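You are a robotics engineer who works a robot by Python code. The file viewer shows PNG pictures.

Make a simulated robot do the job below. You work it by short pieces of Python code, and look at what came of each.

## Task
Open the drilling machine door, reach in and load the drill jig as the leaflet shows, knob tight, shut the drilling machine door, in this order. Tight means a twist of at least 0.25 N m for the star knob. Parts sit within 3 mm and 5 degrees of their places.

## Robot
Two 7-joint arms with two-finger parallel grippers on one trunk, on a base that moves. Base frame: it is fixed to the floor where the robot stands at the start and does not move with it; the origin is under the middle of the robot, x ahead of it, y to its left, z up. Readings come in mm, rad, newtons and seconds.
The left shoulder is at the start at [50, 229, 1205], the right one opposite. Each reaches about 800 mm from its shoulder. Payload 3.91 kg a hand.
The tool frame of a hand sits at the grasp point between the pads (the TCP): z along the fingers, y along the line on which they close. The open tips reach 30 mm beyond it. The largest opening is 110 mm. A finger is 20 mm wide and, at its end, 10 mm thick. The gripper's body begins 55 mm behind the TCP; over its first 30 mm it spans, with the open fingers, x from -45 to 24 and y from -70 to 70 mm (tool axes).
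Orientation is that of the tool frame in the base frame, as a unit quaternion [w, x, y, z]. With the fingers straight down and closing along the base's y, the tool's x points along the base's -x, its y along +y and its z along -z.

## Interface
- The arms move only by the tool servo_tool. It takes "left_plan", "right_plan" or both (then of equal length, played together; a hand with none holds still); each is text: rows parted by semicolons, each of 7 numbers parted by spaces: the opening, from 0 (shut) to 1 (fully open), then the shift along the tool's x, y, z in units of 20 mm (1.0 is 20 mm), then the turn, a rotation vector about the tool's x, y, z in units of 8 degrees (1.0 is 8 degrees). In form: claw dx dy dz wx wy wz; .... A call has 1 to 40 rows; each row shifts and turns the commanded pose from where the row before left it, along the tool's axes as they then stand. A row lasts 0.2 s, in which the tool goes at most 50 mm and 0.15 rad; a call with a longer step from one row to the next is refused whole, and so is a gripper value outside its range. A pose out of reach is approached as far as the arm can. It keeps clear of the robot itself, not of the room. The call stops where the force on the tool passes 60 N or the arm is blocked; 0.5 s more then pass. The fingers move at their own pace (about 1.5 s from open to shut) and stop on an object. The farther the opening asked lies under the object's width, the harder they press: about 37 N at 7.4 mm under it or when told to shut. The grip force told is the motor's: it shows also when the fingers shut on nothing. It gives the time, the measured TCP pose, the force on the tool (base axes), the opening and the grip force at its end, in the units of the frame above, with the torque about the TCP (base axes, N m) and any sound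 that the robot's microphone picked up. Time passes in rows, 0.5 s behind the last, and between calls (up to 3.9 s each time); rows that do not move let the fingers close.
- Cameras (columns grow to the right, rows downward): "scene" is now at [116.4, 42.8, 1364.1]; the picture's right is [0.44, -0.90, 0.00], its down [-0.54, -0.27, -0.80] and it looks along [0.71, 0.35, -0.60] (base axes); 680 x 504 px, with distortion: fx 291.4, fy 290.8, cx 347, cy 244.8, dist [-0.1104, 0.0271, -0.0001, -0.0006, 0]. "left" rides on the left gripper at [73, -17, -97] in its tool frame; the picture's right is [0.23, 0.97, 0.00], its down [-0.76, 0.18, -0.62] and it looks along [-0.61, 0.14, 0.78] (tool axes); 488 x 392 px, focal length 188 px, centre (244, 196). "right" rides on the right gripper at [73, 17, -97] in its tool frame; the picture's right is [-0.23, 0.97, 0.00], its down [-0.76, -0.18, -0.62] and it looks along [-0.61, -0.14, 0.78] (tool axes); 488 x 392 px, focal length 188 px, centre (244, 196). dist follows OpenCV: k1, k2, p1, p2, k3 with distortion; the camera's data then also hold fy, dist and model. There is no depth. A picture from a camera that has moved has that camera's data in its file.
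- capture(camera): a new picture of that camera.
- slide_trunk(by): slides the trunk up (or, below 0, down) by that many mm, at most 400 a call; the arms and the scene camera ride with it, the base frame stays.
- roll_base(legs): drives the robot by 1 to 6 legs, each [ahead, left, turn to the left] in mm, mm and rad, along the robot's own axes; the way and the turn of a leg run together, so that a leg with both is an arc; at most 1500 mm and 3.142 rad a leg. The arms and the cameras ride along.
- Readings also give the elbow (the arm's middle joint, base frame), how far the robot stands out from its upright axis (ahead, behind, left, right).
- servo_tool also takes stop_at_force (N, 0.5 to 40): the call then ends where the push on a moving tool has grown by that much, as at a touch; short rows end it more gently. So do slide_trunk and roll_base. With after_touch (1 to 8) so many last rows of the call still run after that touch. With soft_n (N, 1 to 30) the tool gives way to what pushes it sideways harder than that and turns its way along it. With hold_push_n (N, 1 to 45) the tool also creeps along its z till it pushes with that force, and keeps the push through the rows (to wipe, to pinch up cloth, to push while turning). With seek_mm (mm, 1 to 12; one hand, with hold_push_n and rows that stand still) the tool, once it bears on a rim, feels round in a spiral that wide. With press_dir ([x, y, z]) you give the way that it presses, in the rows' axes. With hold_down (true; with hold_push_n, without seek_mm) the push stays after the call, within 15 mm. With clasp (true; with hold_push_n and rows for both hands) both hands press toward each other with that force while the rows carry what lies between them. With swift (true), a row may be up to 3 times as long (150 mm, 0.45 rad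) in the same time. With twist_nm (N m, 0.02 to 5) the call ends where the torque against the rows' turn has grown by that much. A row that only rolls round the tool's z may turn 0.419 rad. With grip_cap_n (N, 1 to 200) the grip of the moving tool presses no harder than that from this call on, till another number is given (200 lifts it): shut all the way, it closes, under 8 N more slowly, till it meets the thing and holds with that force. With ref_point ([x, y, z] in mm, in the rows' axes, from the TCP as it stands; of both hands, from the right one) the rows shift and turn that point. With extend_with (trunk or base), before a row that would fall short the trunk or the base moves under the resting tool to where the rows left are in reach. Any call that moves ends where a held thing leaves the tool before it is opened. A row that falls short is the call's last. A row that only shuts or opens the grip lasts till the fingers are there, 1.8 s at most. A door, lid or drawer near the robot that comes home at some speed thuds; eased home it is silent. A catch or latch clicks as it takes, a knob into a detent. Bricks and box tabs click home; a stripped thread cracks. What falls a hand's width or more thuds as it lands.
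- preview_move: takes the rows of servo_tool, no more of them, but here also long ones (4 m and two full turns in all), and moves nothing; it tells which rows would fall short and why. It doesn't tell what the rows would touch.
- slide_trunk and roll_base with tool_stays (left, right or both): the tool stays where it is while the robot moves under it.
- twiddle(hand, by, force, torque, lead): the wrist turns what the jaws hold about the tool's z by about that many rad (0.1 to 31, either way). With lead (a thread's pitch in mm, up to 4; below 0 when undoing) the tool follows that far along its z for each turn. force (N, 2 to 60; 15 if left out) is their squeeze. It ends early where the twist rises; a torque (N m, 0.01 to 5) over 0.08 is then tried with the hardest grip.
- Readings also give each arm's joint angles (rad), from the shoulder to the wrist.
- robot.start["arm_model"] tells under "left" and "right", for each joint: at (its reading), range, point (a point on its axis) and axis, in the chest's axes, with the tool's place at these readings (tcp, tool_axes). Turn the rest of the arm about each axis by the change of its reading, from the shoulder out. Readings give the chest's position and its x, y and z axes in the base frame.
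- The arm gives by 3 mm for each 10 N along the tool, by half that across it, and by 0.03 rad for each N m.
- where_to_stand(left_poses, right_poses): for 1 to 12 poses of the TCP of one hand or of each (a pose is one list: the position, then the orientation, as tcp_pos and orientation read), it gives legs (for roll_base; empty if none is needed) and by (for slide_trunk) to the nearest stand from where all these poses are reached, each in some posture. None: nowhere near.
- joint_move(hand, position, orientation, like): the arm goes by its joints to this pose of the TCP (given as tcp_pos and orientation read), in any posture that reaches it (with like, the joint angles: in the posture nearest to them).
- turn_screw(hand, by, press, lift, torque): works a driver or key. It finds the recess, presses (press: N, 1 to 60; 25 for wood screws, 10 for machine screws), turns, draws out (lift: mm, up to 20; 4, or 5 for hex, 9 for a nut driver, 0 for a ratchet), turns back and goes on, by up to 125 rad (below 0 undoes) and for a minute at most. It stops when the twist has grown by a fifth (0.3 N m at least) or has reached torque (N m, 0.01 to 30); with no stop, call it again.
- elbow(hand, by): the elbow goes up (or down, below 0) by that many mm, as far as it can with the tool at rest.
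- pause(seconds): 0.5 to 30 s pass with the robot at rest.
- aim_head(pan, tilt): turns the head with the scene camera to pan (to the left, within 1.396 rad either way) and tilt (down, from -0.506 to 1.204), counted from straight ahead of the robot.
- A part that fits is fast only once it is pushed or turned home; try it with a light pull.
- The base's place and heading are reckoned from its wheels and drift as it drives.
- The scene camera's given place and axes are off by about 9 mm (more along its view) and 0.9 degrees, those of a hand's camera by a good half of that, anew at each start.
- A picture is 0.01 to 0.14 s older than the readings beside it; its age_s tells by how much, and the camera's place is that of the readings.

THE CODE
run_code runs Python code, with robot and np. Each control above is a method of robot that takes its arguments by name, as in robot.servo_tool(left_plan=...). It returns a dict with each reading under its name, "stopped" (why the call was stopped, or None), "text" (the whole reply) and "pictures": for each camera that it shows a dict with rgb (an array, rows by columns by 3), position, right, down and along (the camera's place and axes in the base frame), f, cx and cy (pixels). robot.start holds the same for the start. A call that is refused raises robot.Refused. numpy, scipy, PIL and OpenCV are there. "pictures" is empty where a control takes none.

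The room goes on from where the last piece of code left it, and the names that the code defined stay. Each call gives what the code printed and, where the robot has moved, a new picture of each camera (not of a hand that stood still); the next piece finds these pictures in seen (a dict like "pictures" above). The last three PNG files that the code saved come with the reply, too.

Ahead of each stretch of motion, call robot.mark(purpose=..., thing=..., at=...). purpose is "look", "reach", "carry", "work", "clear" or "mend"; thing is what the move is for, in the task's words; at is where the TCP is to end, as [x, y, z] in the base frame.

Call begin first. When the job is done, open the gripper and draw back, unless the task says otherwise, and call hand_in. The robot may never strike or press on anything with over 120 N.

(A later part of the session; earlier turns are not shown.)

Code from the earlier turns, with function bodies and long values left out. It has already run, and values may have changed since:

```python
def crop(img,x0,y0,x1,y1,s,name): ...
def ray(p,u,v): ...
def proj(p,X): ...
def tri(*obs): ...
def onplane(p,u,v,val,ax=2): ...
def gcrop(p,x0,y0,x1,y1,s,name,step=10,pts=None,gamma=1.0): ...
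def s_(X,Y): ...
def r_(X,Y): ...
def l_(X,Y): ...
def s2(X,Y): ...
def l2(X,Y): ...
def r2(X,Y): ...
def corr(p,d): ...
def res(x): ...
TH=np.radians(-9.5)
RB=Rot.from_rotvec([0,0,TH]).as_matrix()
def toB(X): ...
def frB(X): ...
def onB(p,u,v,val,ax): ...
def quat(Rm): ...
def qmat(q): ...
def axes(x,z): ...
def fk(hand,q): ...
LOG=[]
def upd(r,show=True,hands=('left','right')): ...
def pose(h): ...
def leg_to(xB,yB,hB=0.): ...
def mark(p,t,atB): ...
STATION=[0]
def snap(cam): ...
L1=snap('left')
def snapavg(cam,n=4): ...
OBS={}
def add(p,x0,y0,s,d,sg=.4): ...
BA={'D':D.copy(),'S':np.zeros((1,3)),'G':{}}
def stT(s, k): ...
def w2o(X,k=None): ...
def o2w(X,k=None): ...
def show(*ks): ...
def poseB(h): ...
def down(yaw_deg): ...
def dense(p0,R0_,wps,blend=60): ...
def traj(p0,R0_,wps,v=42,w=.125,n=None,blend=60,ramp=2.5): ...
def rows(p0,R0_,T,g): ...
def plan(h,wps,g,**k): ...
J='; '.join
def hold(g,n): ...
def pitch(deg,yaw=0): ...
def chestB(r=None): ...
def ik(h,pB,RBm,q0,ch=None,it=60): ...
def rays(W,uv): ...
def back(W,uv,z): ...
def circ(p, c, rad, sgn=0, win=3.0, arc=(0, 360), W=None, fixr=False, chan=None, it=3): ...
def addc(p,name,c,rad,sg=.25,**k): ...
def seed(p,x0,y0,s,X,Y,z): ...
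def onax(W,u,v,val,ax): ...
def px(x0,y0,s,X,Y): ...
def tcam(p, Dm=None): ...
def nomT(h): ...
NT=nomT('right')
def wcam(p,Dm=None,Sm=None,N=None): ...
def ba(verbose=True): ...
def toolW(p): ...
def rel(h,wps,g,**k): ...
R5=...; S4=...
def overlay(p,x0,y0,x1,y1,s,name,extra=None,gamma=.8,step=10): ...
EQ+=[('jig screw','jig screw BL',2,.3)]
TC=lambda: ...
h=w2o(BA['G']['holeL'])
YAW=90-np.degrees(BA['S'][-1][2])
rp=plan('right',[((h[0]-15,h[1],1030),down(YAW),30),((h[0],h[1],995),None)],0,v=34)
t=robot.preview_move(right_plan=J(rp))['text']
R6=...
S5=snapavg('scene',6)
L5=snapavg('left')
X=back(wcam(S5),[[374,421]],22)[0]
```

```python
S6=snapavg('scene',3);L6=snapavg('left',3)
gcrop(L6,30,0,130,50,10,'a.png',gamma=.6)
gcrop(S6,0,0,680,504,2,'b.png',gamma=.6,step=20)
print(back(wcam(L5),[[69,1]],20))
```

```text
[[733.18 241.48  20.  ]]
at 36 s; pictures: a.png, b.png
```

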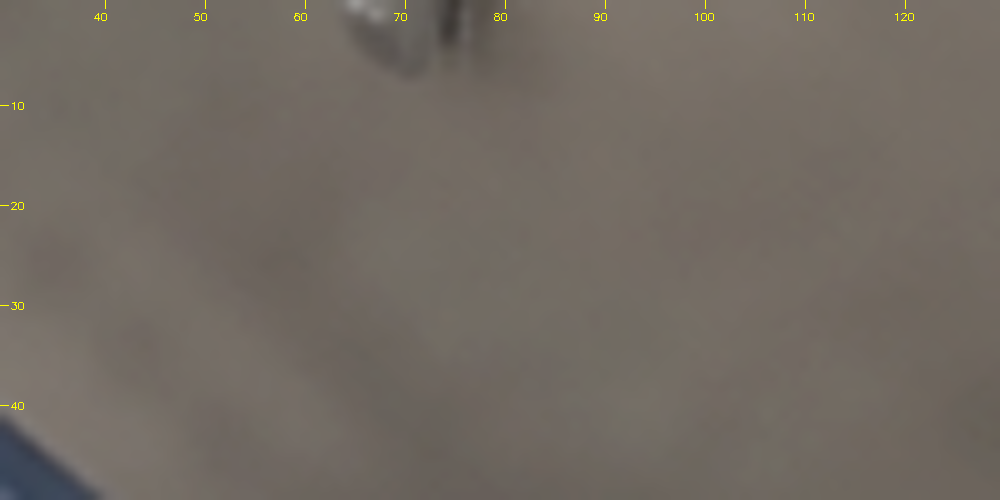

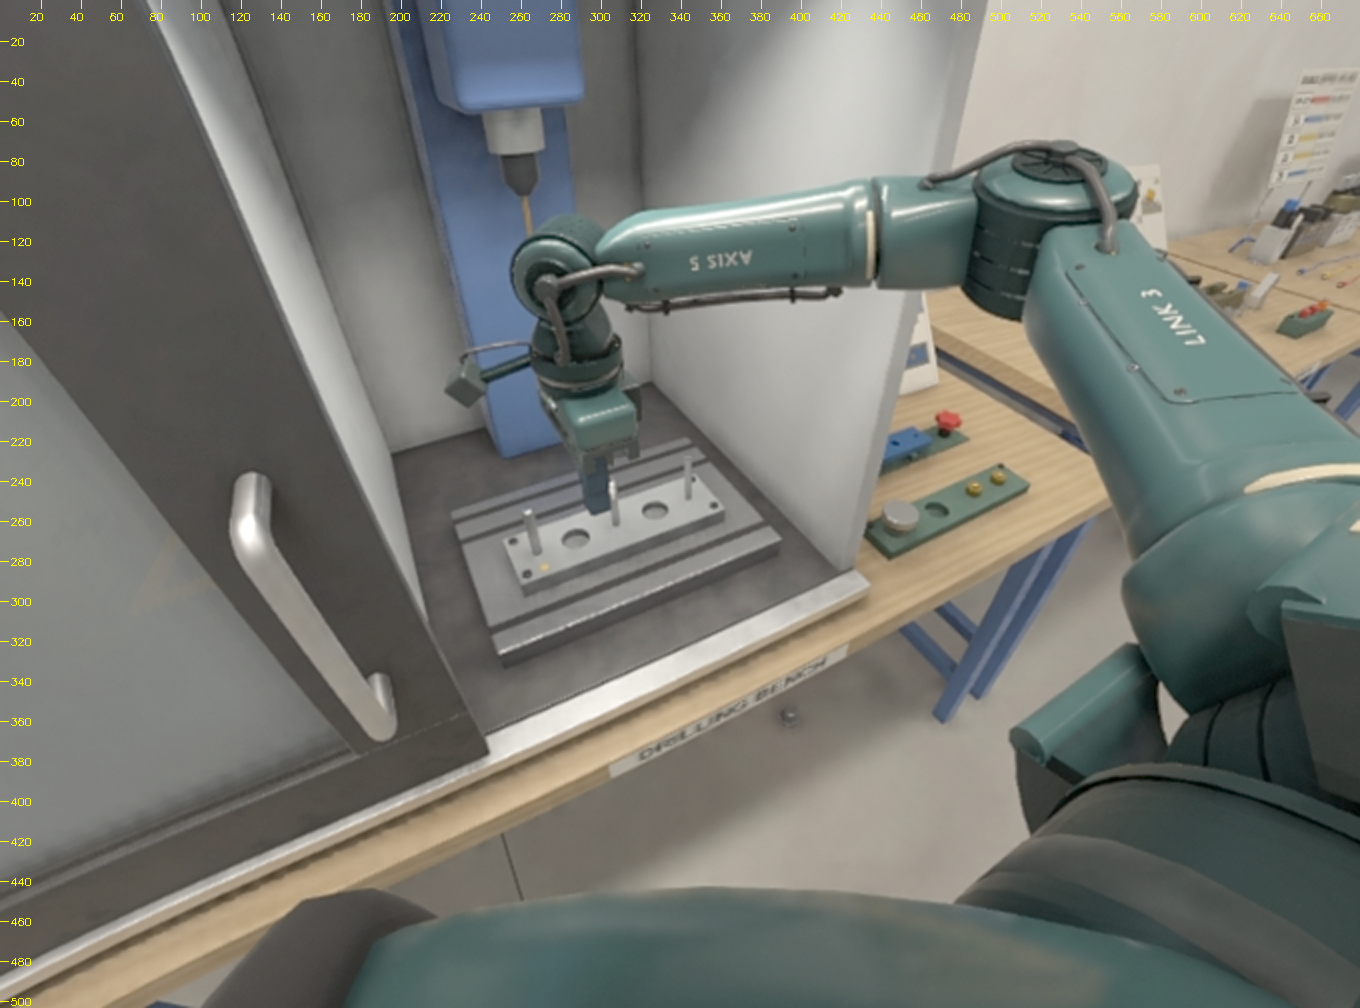

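```python
gcrop(S6,375,340,415,375,24,'a.png',gamma=.6,step=5)
X,e=tri((wcam(S6),394.3,357.3),(wcam(L6),69.5,0));print(X,e)
print(back(wcam(S6),[[394.3,357.3]],20))
for nm_,Rm in [('down',down(180)),('p70',pitch(70)),('p50',pitch(50)),('p35',pitch(35))]:
    for hnd in ('right','left'):
        print(nm_,hnd,robot.where_to_stand(**{hnd+'_poses':[[float(a) for a in frB([730,240,45])]+quat(RB@Rm)]})['text'].replace('\n',' | '))
```

```text
[725.24 259.51  29.72] [0.6, 0.6]
[[729.68 255.54  20.  ]]
down right legs: None | by: None
down left legs: None | by: None
p70 right legs: None | by: None
p70 left legs: None | by: None
p50 right legs: None | by: None
p50 left legs: None | by: None
p35 right legs: None | by: None
p35 left legs: None | by: None
at 36 s; pictures: scene, a.png
```

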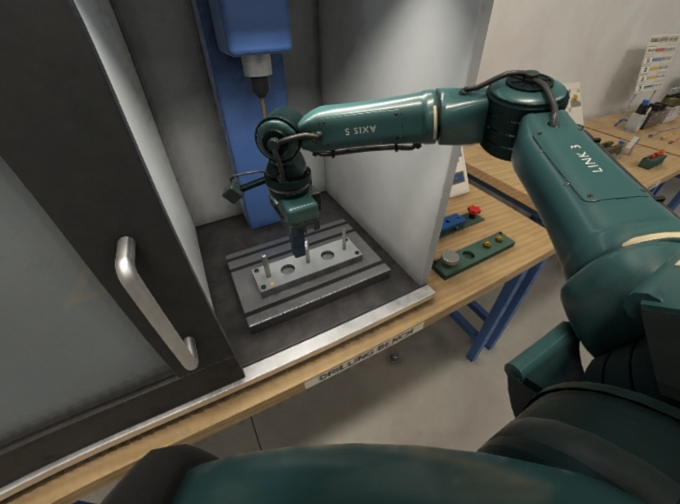

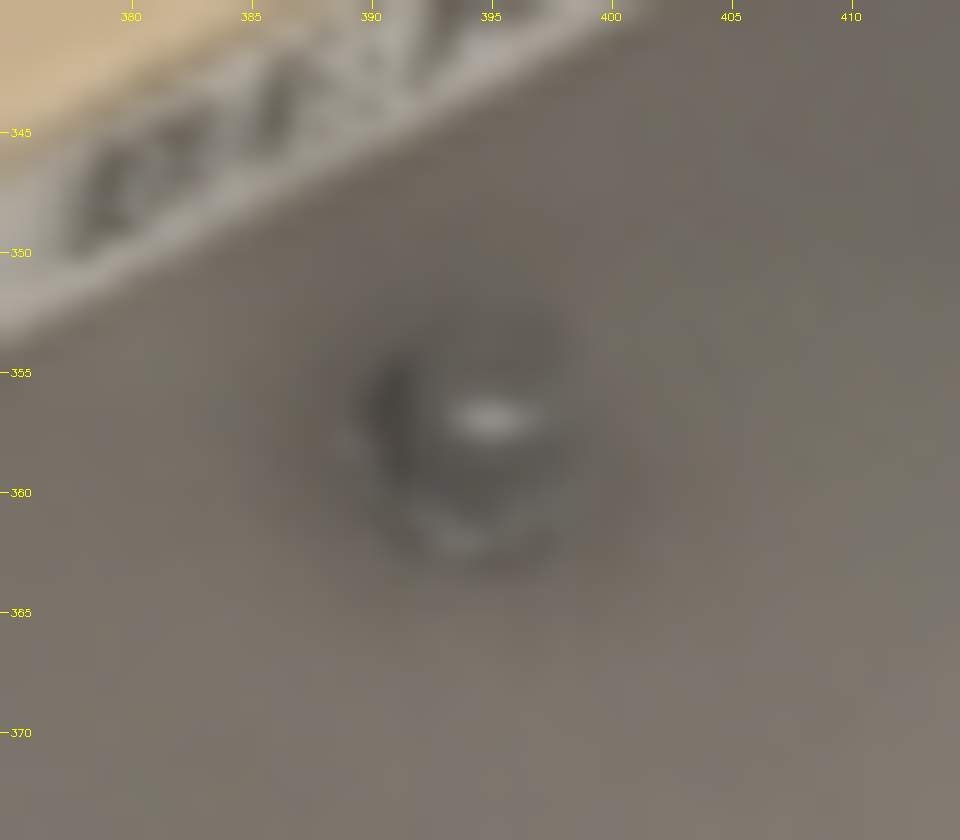

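```python
for q4 in (0.035,.1,.2,.3,.4):
    a,b,pts=fk('right',[0,.4,0,q4,0,0,0]);print(q4,np.linalg.norm(pts[5]-pts[1]),np.linalg.norm(a-pts[1]),a,pts[3],b[:,0],b[:,2])
for x,z in [(450,45),(550,45),(600,45),(650,45),(700,45),(700,80),(730,100),(730,150)]:
    out=[]
    for nm_,Rm in [('p90',pitch(90)),('p68',pitch(68))]:
        w=robot.where_to_stand(right_poses=[[float(a) for a in frB([x,257,z])]+quat(RB@Rm)])
        out.append((nm_,w['legs'],w['by']))
    print(x,z,out)
```

```text
0.035 610.573237459206 800.5512340309443 [  67.08 -540.73 -737.17] [  70.04 -349.71 -285.53] [-1.   -0.01 -0.03] [ 0.03 -0.39 -0.92]
0.1 611.2070174079938 801.0220642678873 [  98.94 -540.4  -736.39] [  70.04 -349.71 -285.53] [-1.   -0.04 -0.09] [ 0.1  -0.39 -0.92]
0.2 610.9218750053695 800.1777486821499 [ 147.67 -538.32 -731.48] [  70.04 -349.71 -285.53] [-0.98 -0.08 -0.18] [ 0.2  -0.38 -0.9 ]
0.3 609.1101568619638 797.4345850777622 [ 195.62 -534.36 -722.12] [  70.04 -349.71 -285.53] [-0.96 -0.11 -0.27] [ 0.3  -0.37 -0.88]
0.4 605.776395012188 792.8004793336293 [ 242.31 -528.55 -708.39] [  70.04 -349.71 -285.53] [-0.92 -0.15 -0.36] [ 0.39 -0.36 -0.85]
450 45 [('p90', None, None), ('p68', None, None)]
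550 45 [('p90', None, None), ('p68', None, None)]
600 45 [('p90', None, None), ('p68', None, None)]
650 45 [('p90', None, None), ('p68', None, None)]
700 45 [('p90', None, None), ('p68', None, None)]
700 80 [('p90', [[150.0, -600.0, 0.0], [0.0, 0.0, 1.571]], -400.0), ('p68', [[150.0, -450.0, 0.0], [0.0, 0.0, 1.047]], -400.0)]
730 100 [('p90', [[150.0, -450.0, 0.0], [0.0, 0.0, 1.047]], -400.0), ('p68', [[150.0, -450.0, 0.0], [0.0, 0.0, 1.047]], -400.0)]
730 150 [('p90', [[150.0, -450.0, 0.0], [0.0, 0.0, 1.047]], -400.0), ('p68', [[150.0, -375.0, 0.0], [0.0, 0.0, 0.524]], -400.0)]
at 36 s; pictures: scene
```

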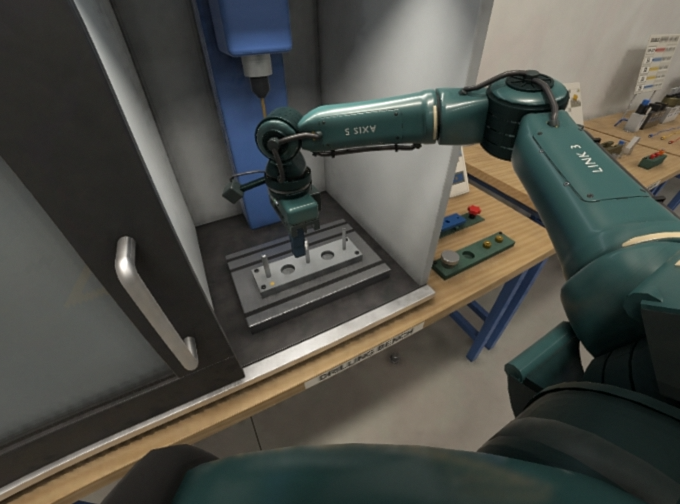

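```python
BOX={'wallR':([528,411,792],[1100,437,1700]),'door':([505,853,845],[530,1325,1480]),'wallL':([528,857,792],[1100,1325,1700]),'handle':([450,890,995],[507,915,1195]),
'head':([808,570,1255],[1100,730,1700]),'drill':([850,625,1160],[890,675,1260]),'rail':([504,411,792],[1100,1325,842]),'bench':([472,-141,760],[1150,1368,792]),'leaflet':([848,-10,792],[1000,342,1060]),'top':([505,411,1420],[1100,1325,1700])}
HP=[[x,y,z,0] for x in(-45,24) for y in(-70,-35,0,35,70) for z in(-55,-85)]+[[x,y,-120,0] for x in(-62,30) for y in(-70,0,70)]+[[83,19,-110,25],[50,10,-120,15],[0,0,-140,48],[0,0,-190,62],[0,0,0,40]]
HP=np.array(HP,float)
def boxd(X,b): return np.linalg.norm(np.maximum(0,np.maximum(np.array(b[0])-X,X-np.array(b[1]))),axis=1)
def shoulder(h='right'):
    c,C=chestB();return c+C@np.array([50,-229 if h=='right' else 229,0])
def clear(T,sh=None,sw=(5,25),skip=()):
    sh=shoulder() if sh is None else sh;best={}
    for i,(p,Rm) in enumerate(T):
        X=p+HP[:,:3]@Rm.T;rr=HP[:,3];lab=['hand']*len(X)
        wr=p-190*Rm[:,2];d=wr-sh;L=np.linalg.norm(d);u=d/L;a=(310.6**2-300.6**2+L*L)/2/L;off=np.sqrt(max(0,310.6**2-a*a))
        rt=np.cross(u,[0,0,1]);rt/=np.linalg.norm(rt);up=np.cross(rt,u)
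        for s in np.radians(sw):
            el=sh+a*u+off*(np.cos(s)*rt+np.sin(s)*up)
            X=np.r_[X,np.linspace(el,wr,12),np.linspace(sh,el,8)];rr=np.r_[rr,65,58,50,[45]*9,[62]*8];lab+=['fore']*12+['upper']*8
        Xw=o2w(X)
        for k,b in BOX.items():
            if k in skip: continue
            dd=boxd(Xw,b)-rr;j=dd.argmin()
            if k not in best or dd[j]<best[k][0]: best[k]=(round(float(dd[j])),lab[j],i)
    return {k:v for k,v in best.items() if v[0]<70}
def go(wps,g,run=True,minc=12,skip=('bench','rail'),show_=True,extra=None,kw={},**k):
    p,Rm=poseB('right');T=traj(p,Rm,wps,**k)
    if isinstance(g,tuple): g=np.interp(np.arange(len(T)),[len(T)*g[2]-1,len(T)*g[3]-1],g[:2])
    rp=rows(p,Rm,T,g)+(extra or []);c=clear(T,skip=skip);t=robot.preview_move(right_plan=J(rp))['text'];print(len(rp),'rows;',c,t)
    if run and t.startswith('every') and all(v[0]>=minc for v in c.values()):
        return upd(robot.servo_tool(right_plan=J(rp),**kw),hands=['right'],show=show_)
    print('NOT RUN')
# add the clear view of the jig to the fit
add(R6,150,0,5,{'jig screw':(697,172),'jig screw BL':(1013,78),'jig screw FR':(752,1049),'jig screw BR':(926,1020),'jig dot':(714,298)},.3)
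add(R6,150,0,5,{'jig pinL top':(979,273),'pinR top':(905,1135),'stud top':(937,842)},.3)
for k in ('jig pinL top','pinR top','stud top'):
    for i in OBS[k]:
        if i!=R6['i']: OBS[k][i]=(*OBS[k][i][:2],.8)
addc(R6,'holeL',seed(R6,150,0,5,843,499,892),16,sgn=1,win=2);addc(R6,'holeR',seed(R6,150,0,5,838,867,892),16,sgn=1,win=2)
ba();show('holeL','holeR','jig pinL top','pinR top','stud top','blankL')
b=w2o(BA['G']['blankL'])
wps=[((415,650,1033),down(85),90),((395,300,990),down(35),90),((b[0],b[1]-6,945),down(30),20),((b[0],b[1]-2,905),None)]
go(wps,(0,.62,.2,.6),run=False)
```

```text
holeL 15 [688.51 700.63 892.  ] r 16.31 err 0.09 72
holeR 15 [688.21 601.01 892.  ] r 16.17 err 0.12 72
cost 58.8 n 528 F [ 9.62  0.75 29.81]
[-2.1  -1.71  3.53 -0.16 -0.1  -0.1 ]
[[ 0.52  2.62  0.34]
 [-2.8   5.21  0.56]]
holeL            [687.9  701.84 891.79] odo [689.22 690.95 891.79] sd [1.49 1.41 1.28]
holeR            [687.75 601.85 891.68] odo [688.1  590.97 891.68] sd [1.4  1.32 1.27]
jig pinL top     [688.89 746.57 953.63] odo [690.65 735.67 953.63] sd [1.61 1.48 1.63]
pinR top         [687.18 556.87 954.8 ] odo [687.09 546.   954.8 ] sd [1.44 1.54 1.34]
stud top         [687.47 651.92 959.01] odo [688.31 641.04 959.01] sd [1.54 1.59 1.64]
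blankL           [571.63 302.21 848.97] odo [569.05 292.48 848.97] sd [1.09 0.97 1.12]
20 rows; {'wallR': (24, 'hand', 12), 'door': (68, 'hand', 2), 'wallL': (56, 'hand', 0)} every row is in reach
NOT RUN
at 36 s; pictures: scene
```

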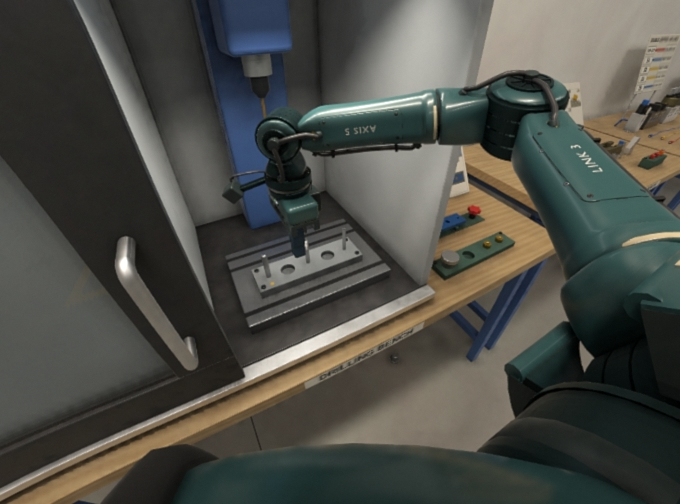

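```python
mark('reach','second blank for the drill jig',[b[0],b[1],860])
wps=[((410,650,1033),down(85),90),((385,275,990),down(35),90),((b[0],b[1]-4,945),down(30),20),((b[0],b[1],900),None)]
r=go(wps,(0,.62,.2,.6))
R7=snapavg('right')
E=addc(R7,'blankL',BA['G']['blankL'],23.4,sgn=0,win=2.5)
overlay(R7,100,0,400,250,4,'a.png',extra=E[::3])
```

```text
21 rows; {'wallR': (33, 'hand', 20), 'door': (67, 'hand', 2), 'wallL': (56, 'hand', 0)} every row is in reach
stopped: None | t 40.3 | base [247.1, 815.2, -0.181] | chest z 1208.5
right B [566.1  293.66 898.6 ] x [0.866, 0.5, -0.008] z [-0.008, -0.001, -1.0] w 68.4 g 0.0 F [-0.11 -1.13  0.6 ] T [-0.02 -0.    0.02] elb [ 297.58  340.49 1204.5 ] q [1.635, 1.152, -2.112, 1.134, -1.33, 1.159, -0.613]
  > right joints allow a turn about the tool's z of: [3.665, -2.269]
blankL 20 [570.13 303.46 848.97] r 23.9 err 0.32 71
at 40 s; pictures: scene, right, a.png
```

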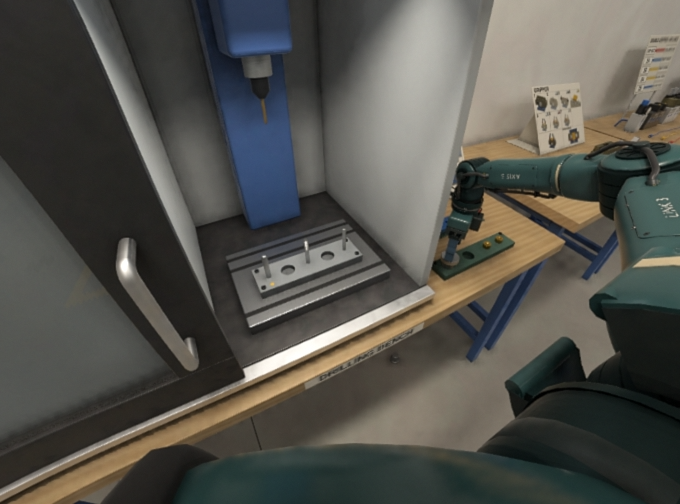

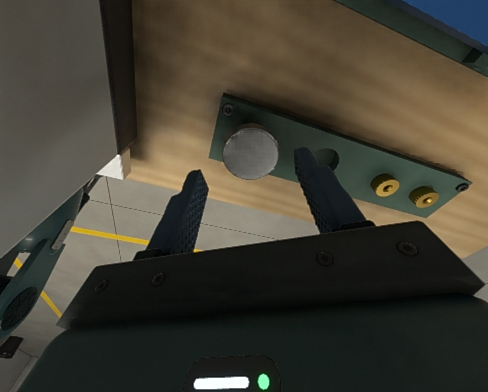

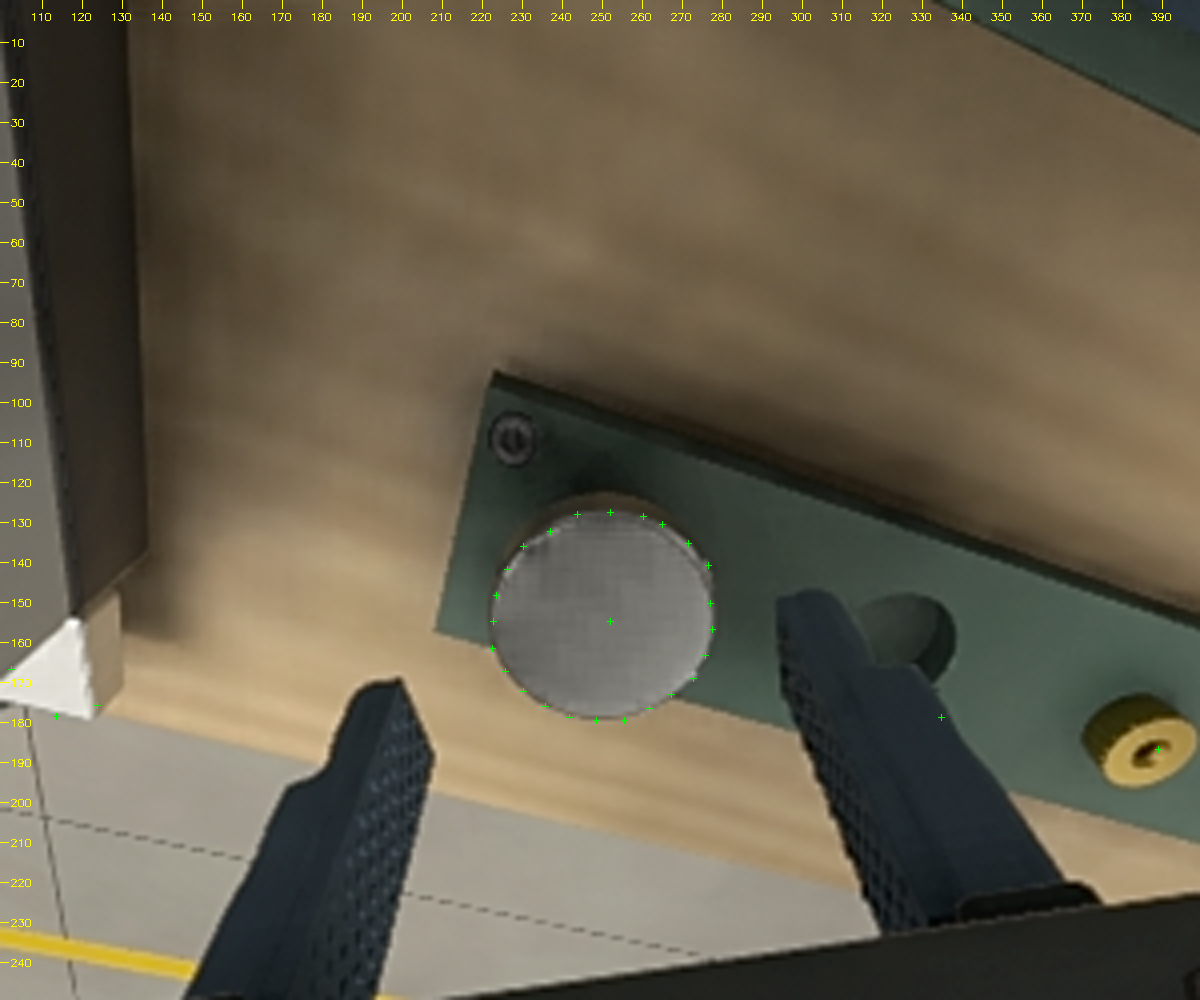

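```python
addc(R7,'bushL',BA['G']['bushL']+[-1.5,1.2,0],11,sgn=-1,win=2);addc(R7,'bushR',BA['G']['bushR']+[-1.5,1.2,0],11,sgn=-1,win=2)
ba();show('blankL','bushL','holeL')
def relmove(p,target,Rt=None):
    # where to command the TCP (odometry frame) so that the tool seen in picture p gets to a world target
    t,Rm=toolW(p);d=w2o(target)-w2o(t);return poseB('right')[0]+d
tg=relmove(R7,BA['G']['blankL']+[0,0,7]);print(tg,w2o(toolW(R7)[0]))
mark('reach','second blank for the drill jig',tg)
r=go([(tg,down(30))],(.62,.55,.1,1),v=16,extra=hold(0,1))
R8=snapavg('right')
for z in (6,7,8):
    c,rad,e,E=circ(R8,[0,0,z],23.4,W=TC(),win=1.5);print('top',c,rad,e)
```

```text
bushL 20 [569.35 148.26 830.54] r 11.17 err 0.1 72
bushR 20 [569.06  93.1  830.54] r 11.1 err 0.1 72
cost 60.3 n 540 F [ 9.64  0.82 29.82]
[-2.03 -1.69  3.34 -0.16 -0.13 -0.11]
[[ 0.49  2.29  0.34]
 [-3.    3.13  0.65]]
blankL           [571.38 301.96 849.34] odo [568.14 293.57 849.34] sd [1.07 0.95 1.02]
bushL            [570.97 147.45 831.07] odo [565.97 139.08 831.07] sd [1.02 0.94 1.08]
holeL            [687.49 700.95 892.26] odo [688.78 691.22 892.26] sd [1.38 1.3  1.19]
[568.12 292.11 855.46] [566.11 295.12 899.49]
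7 rows; {'wallR': (33, 'hand', 0)} every row is in reach
stopped: None | t 42.9 | base [247.1, 815.2, -0.181] | chest z 1208.5
right B [568.51 291.94 856.6 ] x [0.867, 0.498, 0.004] z [0.004, 0.001, -1.0] w 46.7 g 36.8 F [ 0.26  0.25 -0.2 ] T [ 0.01 -0.01  0.  ] elb [ 307.77  345.64 1186.2 ] q [1.506, 1.101, -2.096, 1.051, -1.281, 1.054, -0.653]
  > right joints allow a turn about the tool's z of: [3.665, -2.269]
top [ 0.2  -0.05  6.  ] 22.80955187780617 0.1810150988328374
top [-0.53 -0.21  7.  ] 23.036212253104374 0.1833525800609177
top [-0.17 -0.29  8.  ] 23.953134855700558 0.23816167237967178
at 43 s; pictures: scene, right
```

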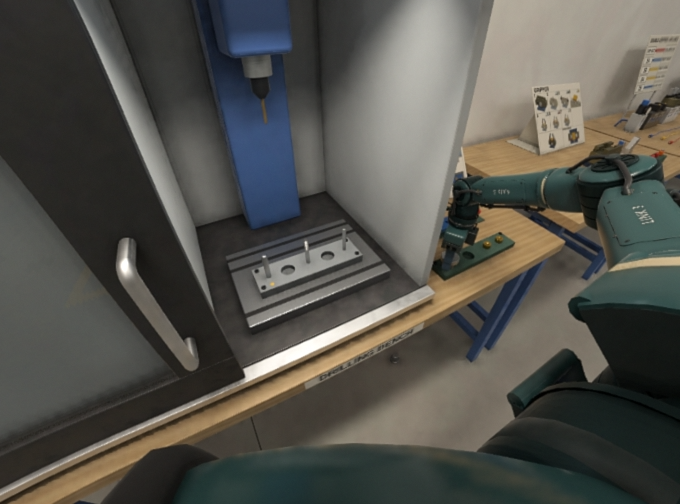

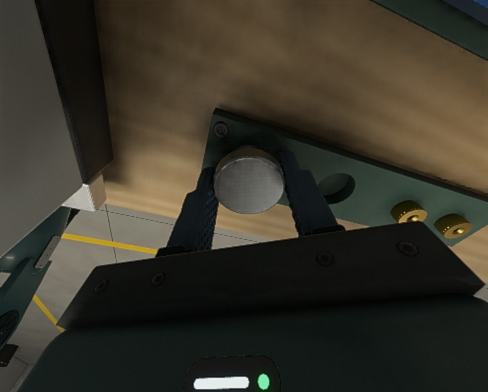

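```python
p,Rm=poseB('right');h=w2o(BA['G']['holeL']);YAW=90-np.degrees(BA['S'][-1][2])
mark('carry','second blank for the drill jig',[h[0],h[1],935])
wps=[(p+[0,0,90],down(30),50),((385,275,1020),down(35),90),((410,670,1065),down(85),90),((h[0]-10,h[1],1060),down(YAW),45),((h[0],h[1],990),None)]
r=go(wps,0,v=38)
R9=snapavg('right');overlay(R9,170,20,330,230,6,'a.png')
```

```text
28 rows; {'wallR': (35, 'hand', 0), 'door': (60, 'hand', 20), 'wallL': (48, 'hand', 25)} every row is in reach
stopped: None | t 49.0 | base [247.1, 815.2, -0.181] | chest z 1208.4
right B [689.69 691.11 988.4 ] x [0.014, 1.0, -0.002] z [-0.004, -0.002, -1.0] w 46.7 g 37.2 F [ 0.18  0.13 -3.9 ] T [ 0.    0.   -0.05] elb [ 452.68  517.   1235.6 ] q [1.676, 0.374, -1.873, 1.121, -1.365, 1.382, -0.859]
  > right joints allow a turn about the tool's z of: [4.014, -2.094]
at 49 s; pictures: scene, right, a.png
```

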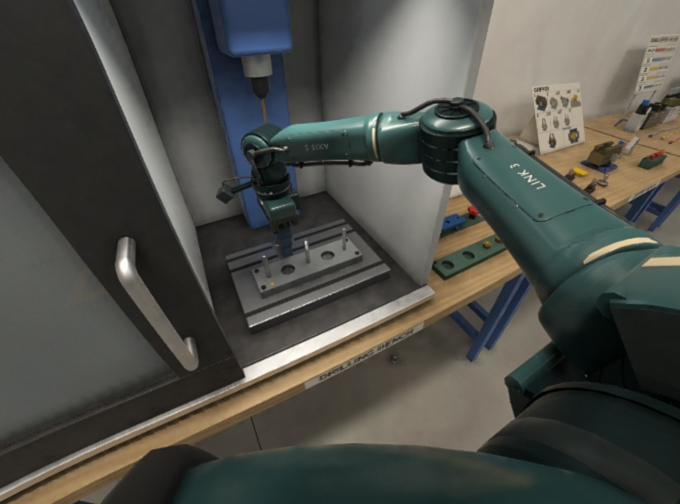

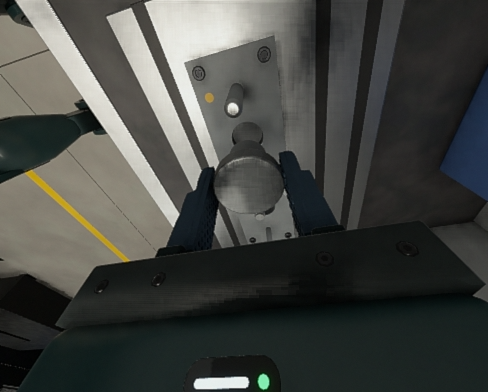

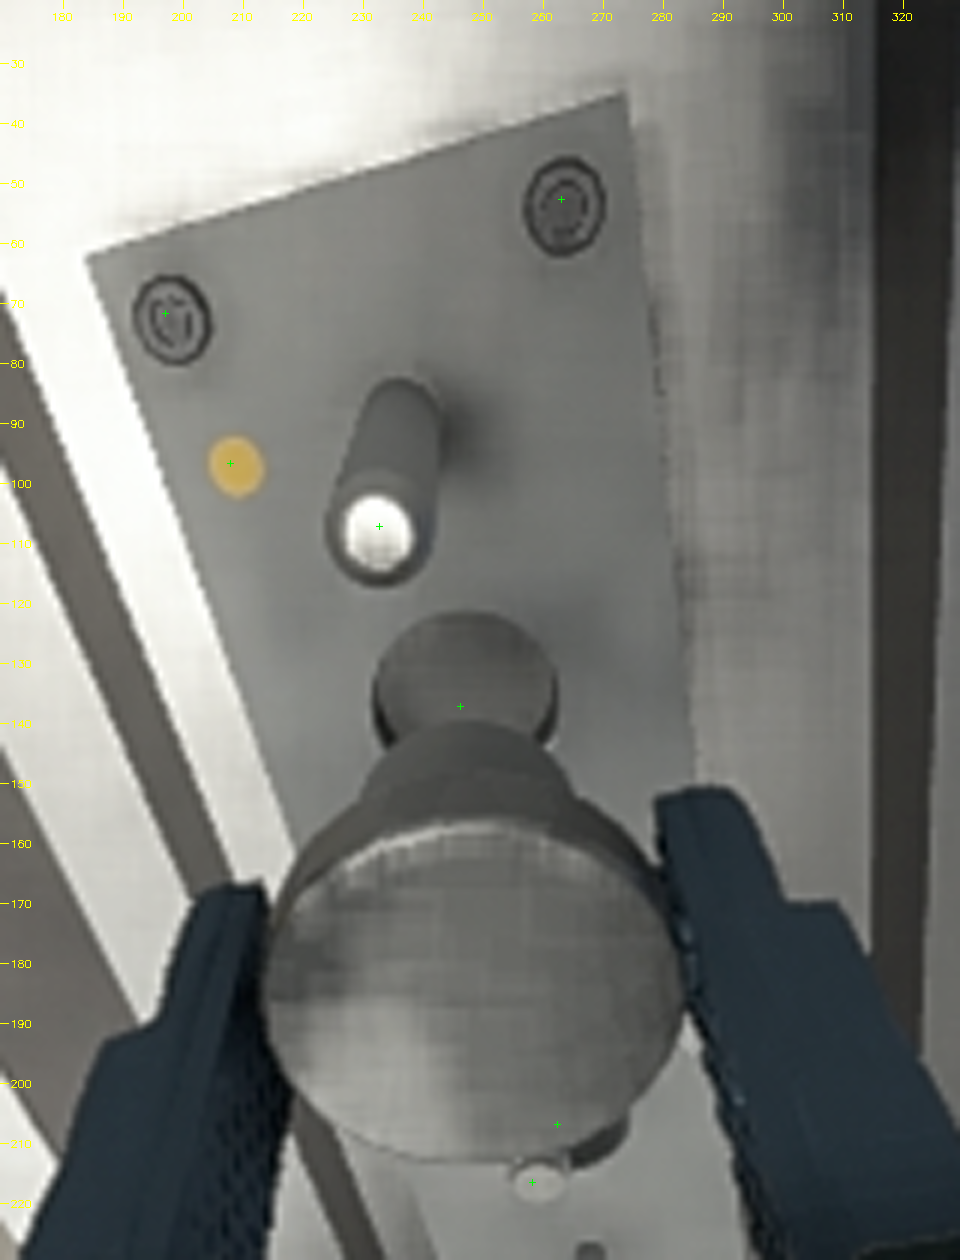

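```python
E=[addc(R9,'holeL',BA['G']['holeL'],16.2,sgn=1,win=2,arc=(-15,195))]
E.append(addc(R9,'jig dot',BA['G']['jig dot'],4.3,sgn=-1,win=2,chan=(1,0,-1)))
add(R9,170,20,6,{'jig screw':(173,320),'jig screw BL':(565,207),'jig pinL top':(378,532),'stud top':(539,1183)},.3)
ba();show('holeL','jig pinL top','stud top')
t,Rm=toolW(R9);print('tool',t,Rm[:,2].round(4).tolist(),'hole in tool',(BA['G']['holeL']-t)@Rm)
for z in (50,52,54):
    c,rad,e,E2=circ(R9,[0,0,z],15.7,W=TC(),win=1.5,arc=(-60,60),sgn=1);print('stem',c,rad,e)
E.append(E2)
c,rad,e,E2=circ(R9,[0,0,7],23.4,W=TC(),win=1.5);print('top',c,rad,e);E.append(E2)
gcrop(R9,200,100,300,220,9,'a.png',pts=np.concatenate(E)[::3],gamma=.8)
```

```text
holeL 22 [688.26 700.66 892.26] r 16.22 err 0.1 72
jig dot 22 [662.61 745.1  892.6 ] r 3.83 err 0.01 72
cost 63.8 n 558 F [ 9.64  0.86 29.8 ]
[-1.99 -1.68  3.18 -0.17 -0.15 -0.1 ]
[[ 0.56  2.22  0.34]
 [-3.04  3.19  0.66]]
holeL            [687.9  700.93 892.08] odo [689.2  691.01 892.08] sd [1.35 1.26 1.12]
jig pinL top     [688.12 745.81 955.01] odo [689.94 735.89 955.01] sd [1.41 1.3  1.21]
stud top         [687.73 650.69 958.91] odo [688.45 640.78 958.91] sd [1.3  1.39 1.22]
tool [688.02 701.56 988.82] [-0.0003, -0.0014, -1.0] hole in tool [-0.49 -0.09 96.75]
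stem [ 0.57  0.01 50.  ] 15.55113782325279 0.08158790357246914
stem [-0.42 -0.2  52.  ] 15.754087737028557 0.075828794024142
stem [-1.42 -0.4  54.  ] 15.963475583315567 0.08179636076912544
top [-0.35  0.05  7.  ] 23.197631835799314 0.1909717773262365
at 49 s; pictures: a.png
```

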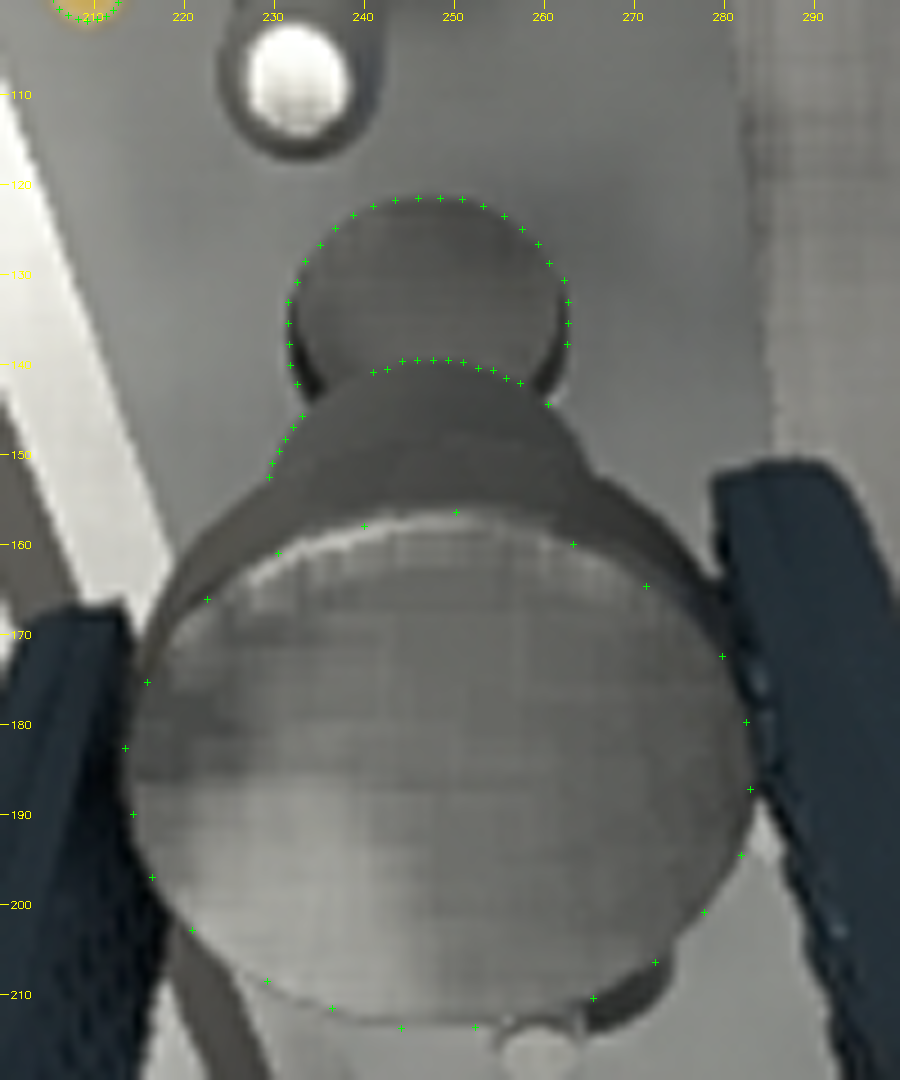

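```python
def zrows(g,steps,dx=0,dy=0):
    n=len(steps);k=min(3,n)
    return [f'{g:.4f} {dx/20/k if i<k else 0:.4f} {dy/20/k if i<k else 0:.4f} {s/20:.4f} 0 0 0' for i,s in enumerate(steps)]
z0=poseB('right')[0][2]
r=upd(robot.servo_tool(right_plan=J(zrows(0,[5]*8+[3]*2+[2]*7)),stop_at_force=8),hands=['right'])
print('went down',z0-poseB('right')[0][2])
R10=snapavg('right');gcrop(R10,190,90,310,230,8,'a.png',gamma=.7)
```

```text
stopped: None | t 52.7 | base [247.1, 815.2, -0.181] | chest z 1208.2
right B [688.44 691.31 932.1 ] x [0.014, 1.0, 0.001] z [-0.002, 0.001, -1.0] w 46.7 g 36.7 F [-1.02 -1.18  2.9 ] T [0.04 0.03 0.02] elb [ 454.35  525.8  1202.2 ] q [1.573, 0.353, -1.894, 1.075, -1.41, 1.292, -0.871]
  > right joints allow a turn about the tool's z of: [4.014, -2.094]
went down 56.299999999999955
at 53 s; pictures: scene, right, a.png
```

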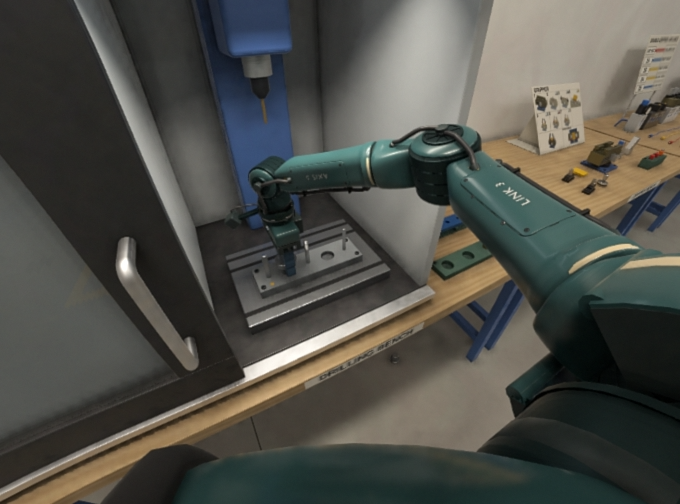

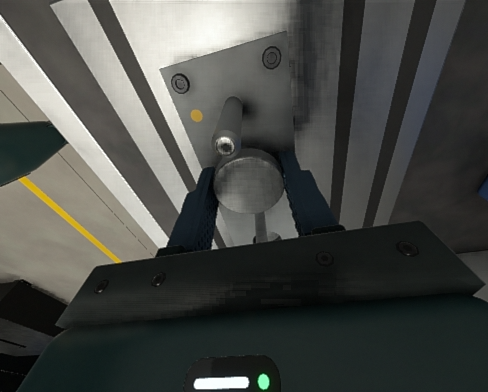

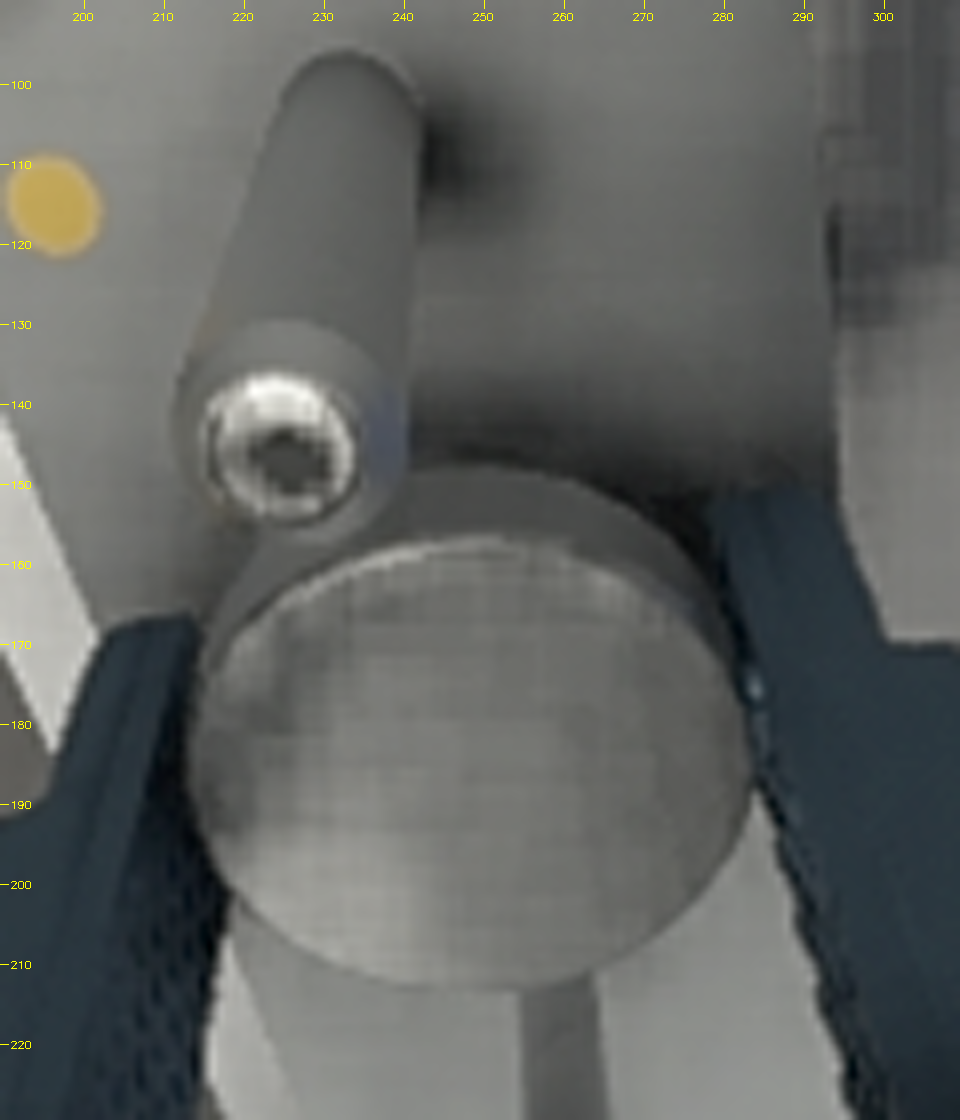

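```python
p,Rm=poseB('right');SEAT_L=toolW(R10)[0];print(SEAT_L)
mark('clear','second blank in the drill jig',[380,600,1000])
T=traj(p,Rm,[(p+[0,0,100],None,50),((400,640,1030),None,80),((330,560,900),down(80))])
rp=hold(.62,1)+rows(p,Rm,T,.62);print(clear(T,skip=('rail',)),robot.preview_move(right_plan=J(rp))['text'])
r=upd(robot.servo_tool(right_plan=J(rp)),hands=['right']);print(r['stands out'])
S7=snapavg('scene');R11=snapavg('right')
gcrop(S7,240,210,400,320,7,'a.png',gamma=.8)
W=wcam(R11);pts=proj(W,[[x,y,0] for x in range(-1200,801,200) for y in range(-400,801,200)])
gcrop(R11,0,0,488,392,3,'b.png',pts=pts[np.abs(pts).max(1)<1000],gamma=.6,step=20)
print(back(wcam(R5),[[60,165],[150,255],[60,300],[10,250],[40,265]],0))
```

```text
[687.89 701.94 932.81]
{'wallR': (41, 'fore', 4), 'wallL': (48, 'hand', 1)} right hand would fall short: row 13, 14, 15, 16 (row 13: joint 4 at its end (1 is at the shoulder); short by 7.0 mm and 0.0 rad; the last pose is in reach with the trunk moved by 50.0 mm; with extend_with the robot looks for a place from which the rows are in reach)
stopped: None | t 56.6 | base [247.1, 815.2, -0.181] | chest z 1207.0
right B [382.   615.19 983.4 ] x [0.06, 0.998, -0.005] z [-0.004, -0.004, -1.0] w 67.8 g 0.1 F [ 0.48 -1.04 -1.1 ] T [-0.01 -0.03 -0.02] elb [ 285.06  338.39 1232.8 ] q [1.82, 1.178, -2.009, 2.512, -1.681, 1.377, -0.202]
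  > right hand out of reach, approached as far as the arm can: row 13 (row 13: joint 4 at its end (1 is at the shoulder); short by 5.0 mm and 0.0 rad)
  > right joints allow a turn about the tool's z of: [3.142, -2.793]
[331.0, 295.0, 552.0, 570.0]
[[ -907.28   417.48     0.  ]
 [ -874.76  -675.23     0.  ]
 [-2697.67 -1373.24     0.  ]
 [-2213.64  -278.21     0.  ]
 [-2164.83  -573.68     0.  ]]
at 57 s; pictures: scene, right, a.png, b.png
```

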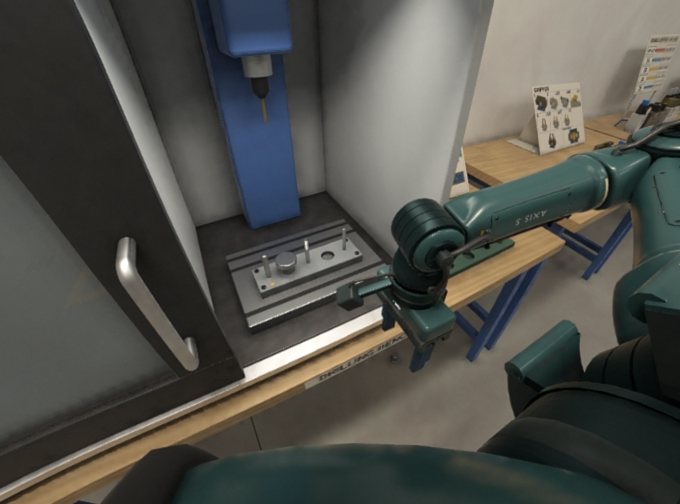

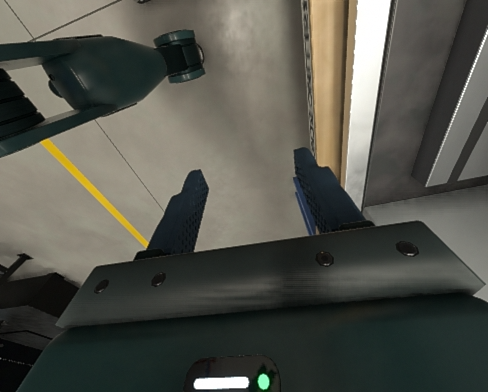

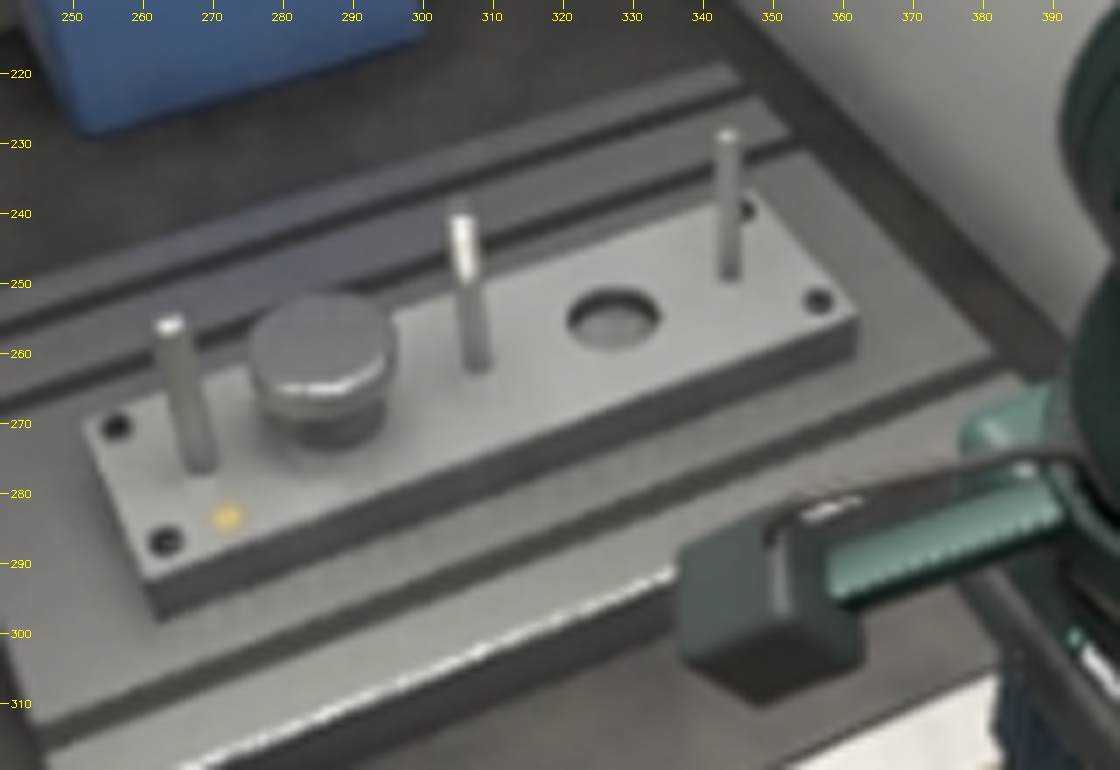

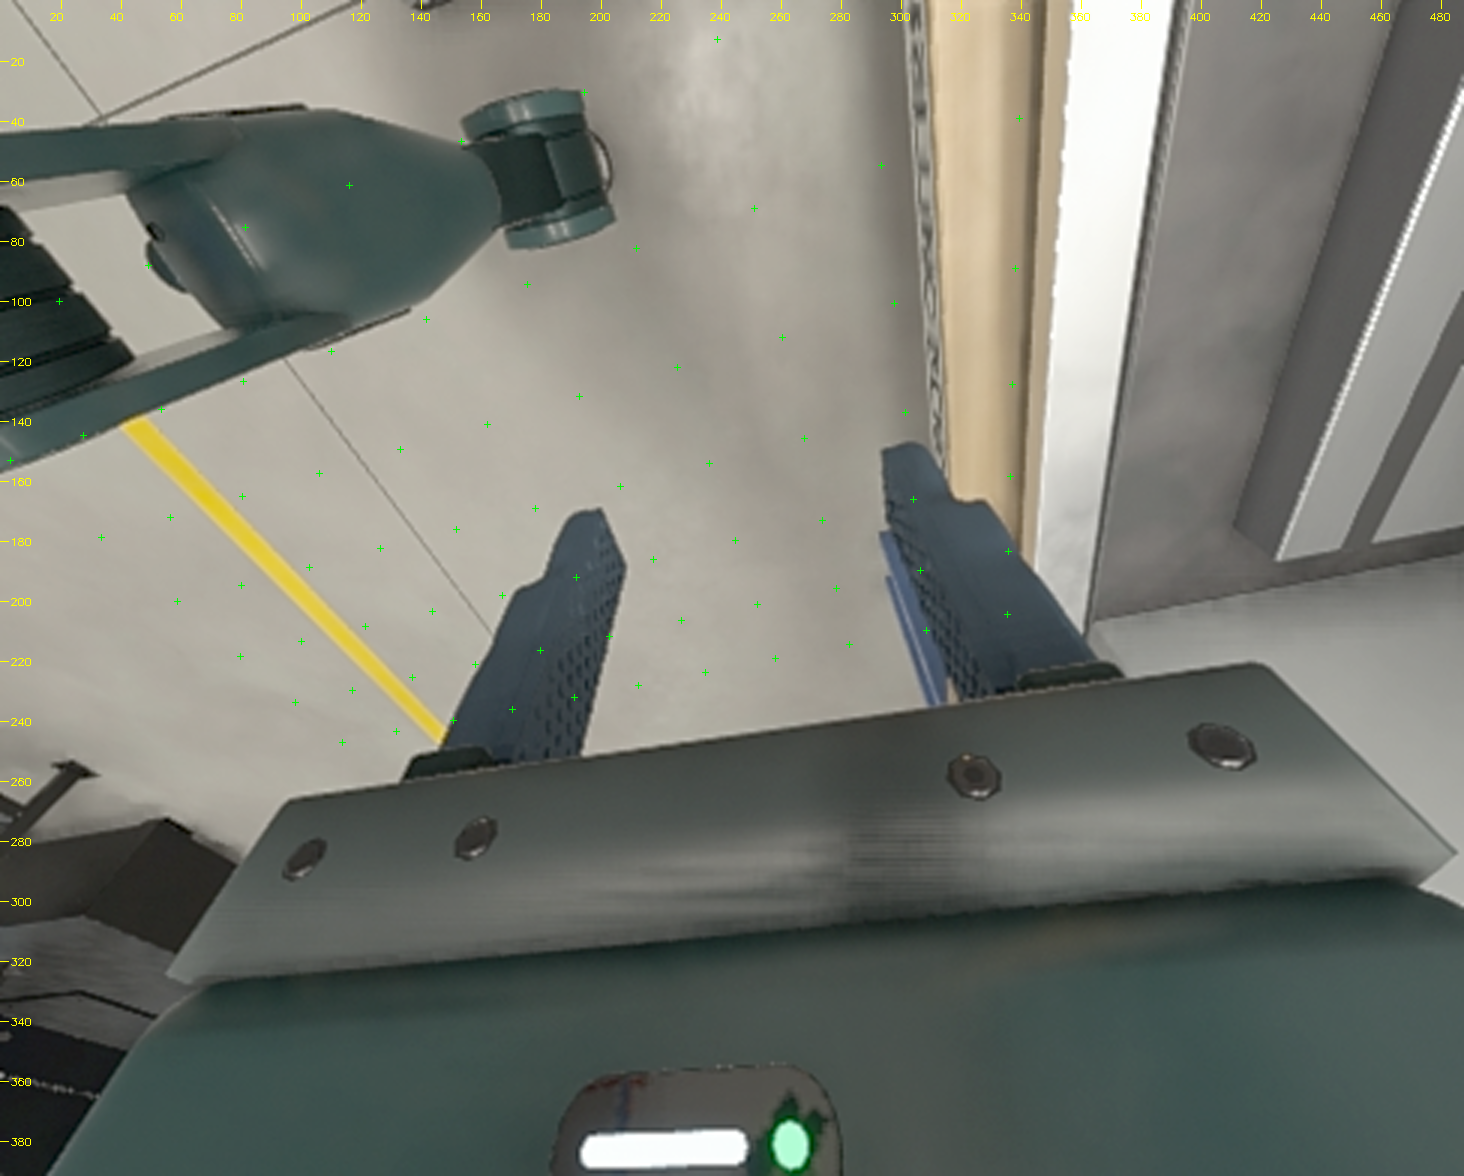

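```python
FB=w2o([727,257,22]);print(FB)
mark('mend','fallen blank on the floor',FB+[-8,0,25])
r=upd(robot.roll_base(legs=[leg_to(-170,FB[1]-50,np.radians(90-.66))]),hands=['right']);STATION[0]=3
print(toB(r['robot x, y, heading'][:2]+[0]),np.degrees(r['robot x, y, heading'][2]-TH),shoulder())
qf=[-.03,.425,-.5,.16,-1.2,.05,0.]
a,b,pts=fk('right',qf);print(a,b.T,np.linalg.norm(a-pts[1]))
```

```text
[723.15 246.66  22.  ]
stopped: None | t 61.0 | base [-151.2, 216.7, 1.382] | chest z 1207.8
right B [ 52.7 459.4 982.1] x [-0.997, 0.077, -0.004] z [0.004, -0.004, -1.0] w 67.8 g 0.1 F [0.07 0.21 0.5 ] T [ 0.02  0.01 -0.01] elb [ 325.78  365.89 1231.5 ] q [1.82, 1.178, -2.007, 2.51, -1.677, 1.379, -0.194]
  > cut short: leg 1
[-184.89  188.77    0.  ] 88.68276728707977 [  47.38  234.91 1207.81]
[  95.08 -514.61 -746.29] [[ 0.15 -0.94  0.3 ]
 [-0.98 -0.17 -0.06]
 [ 0.1  -0.29 -0.95]] 800.3474882786526
at 61 s; pictures: scene, right, left
```

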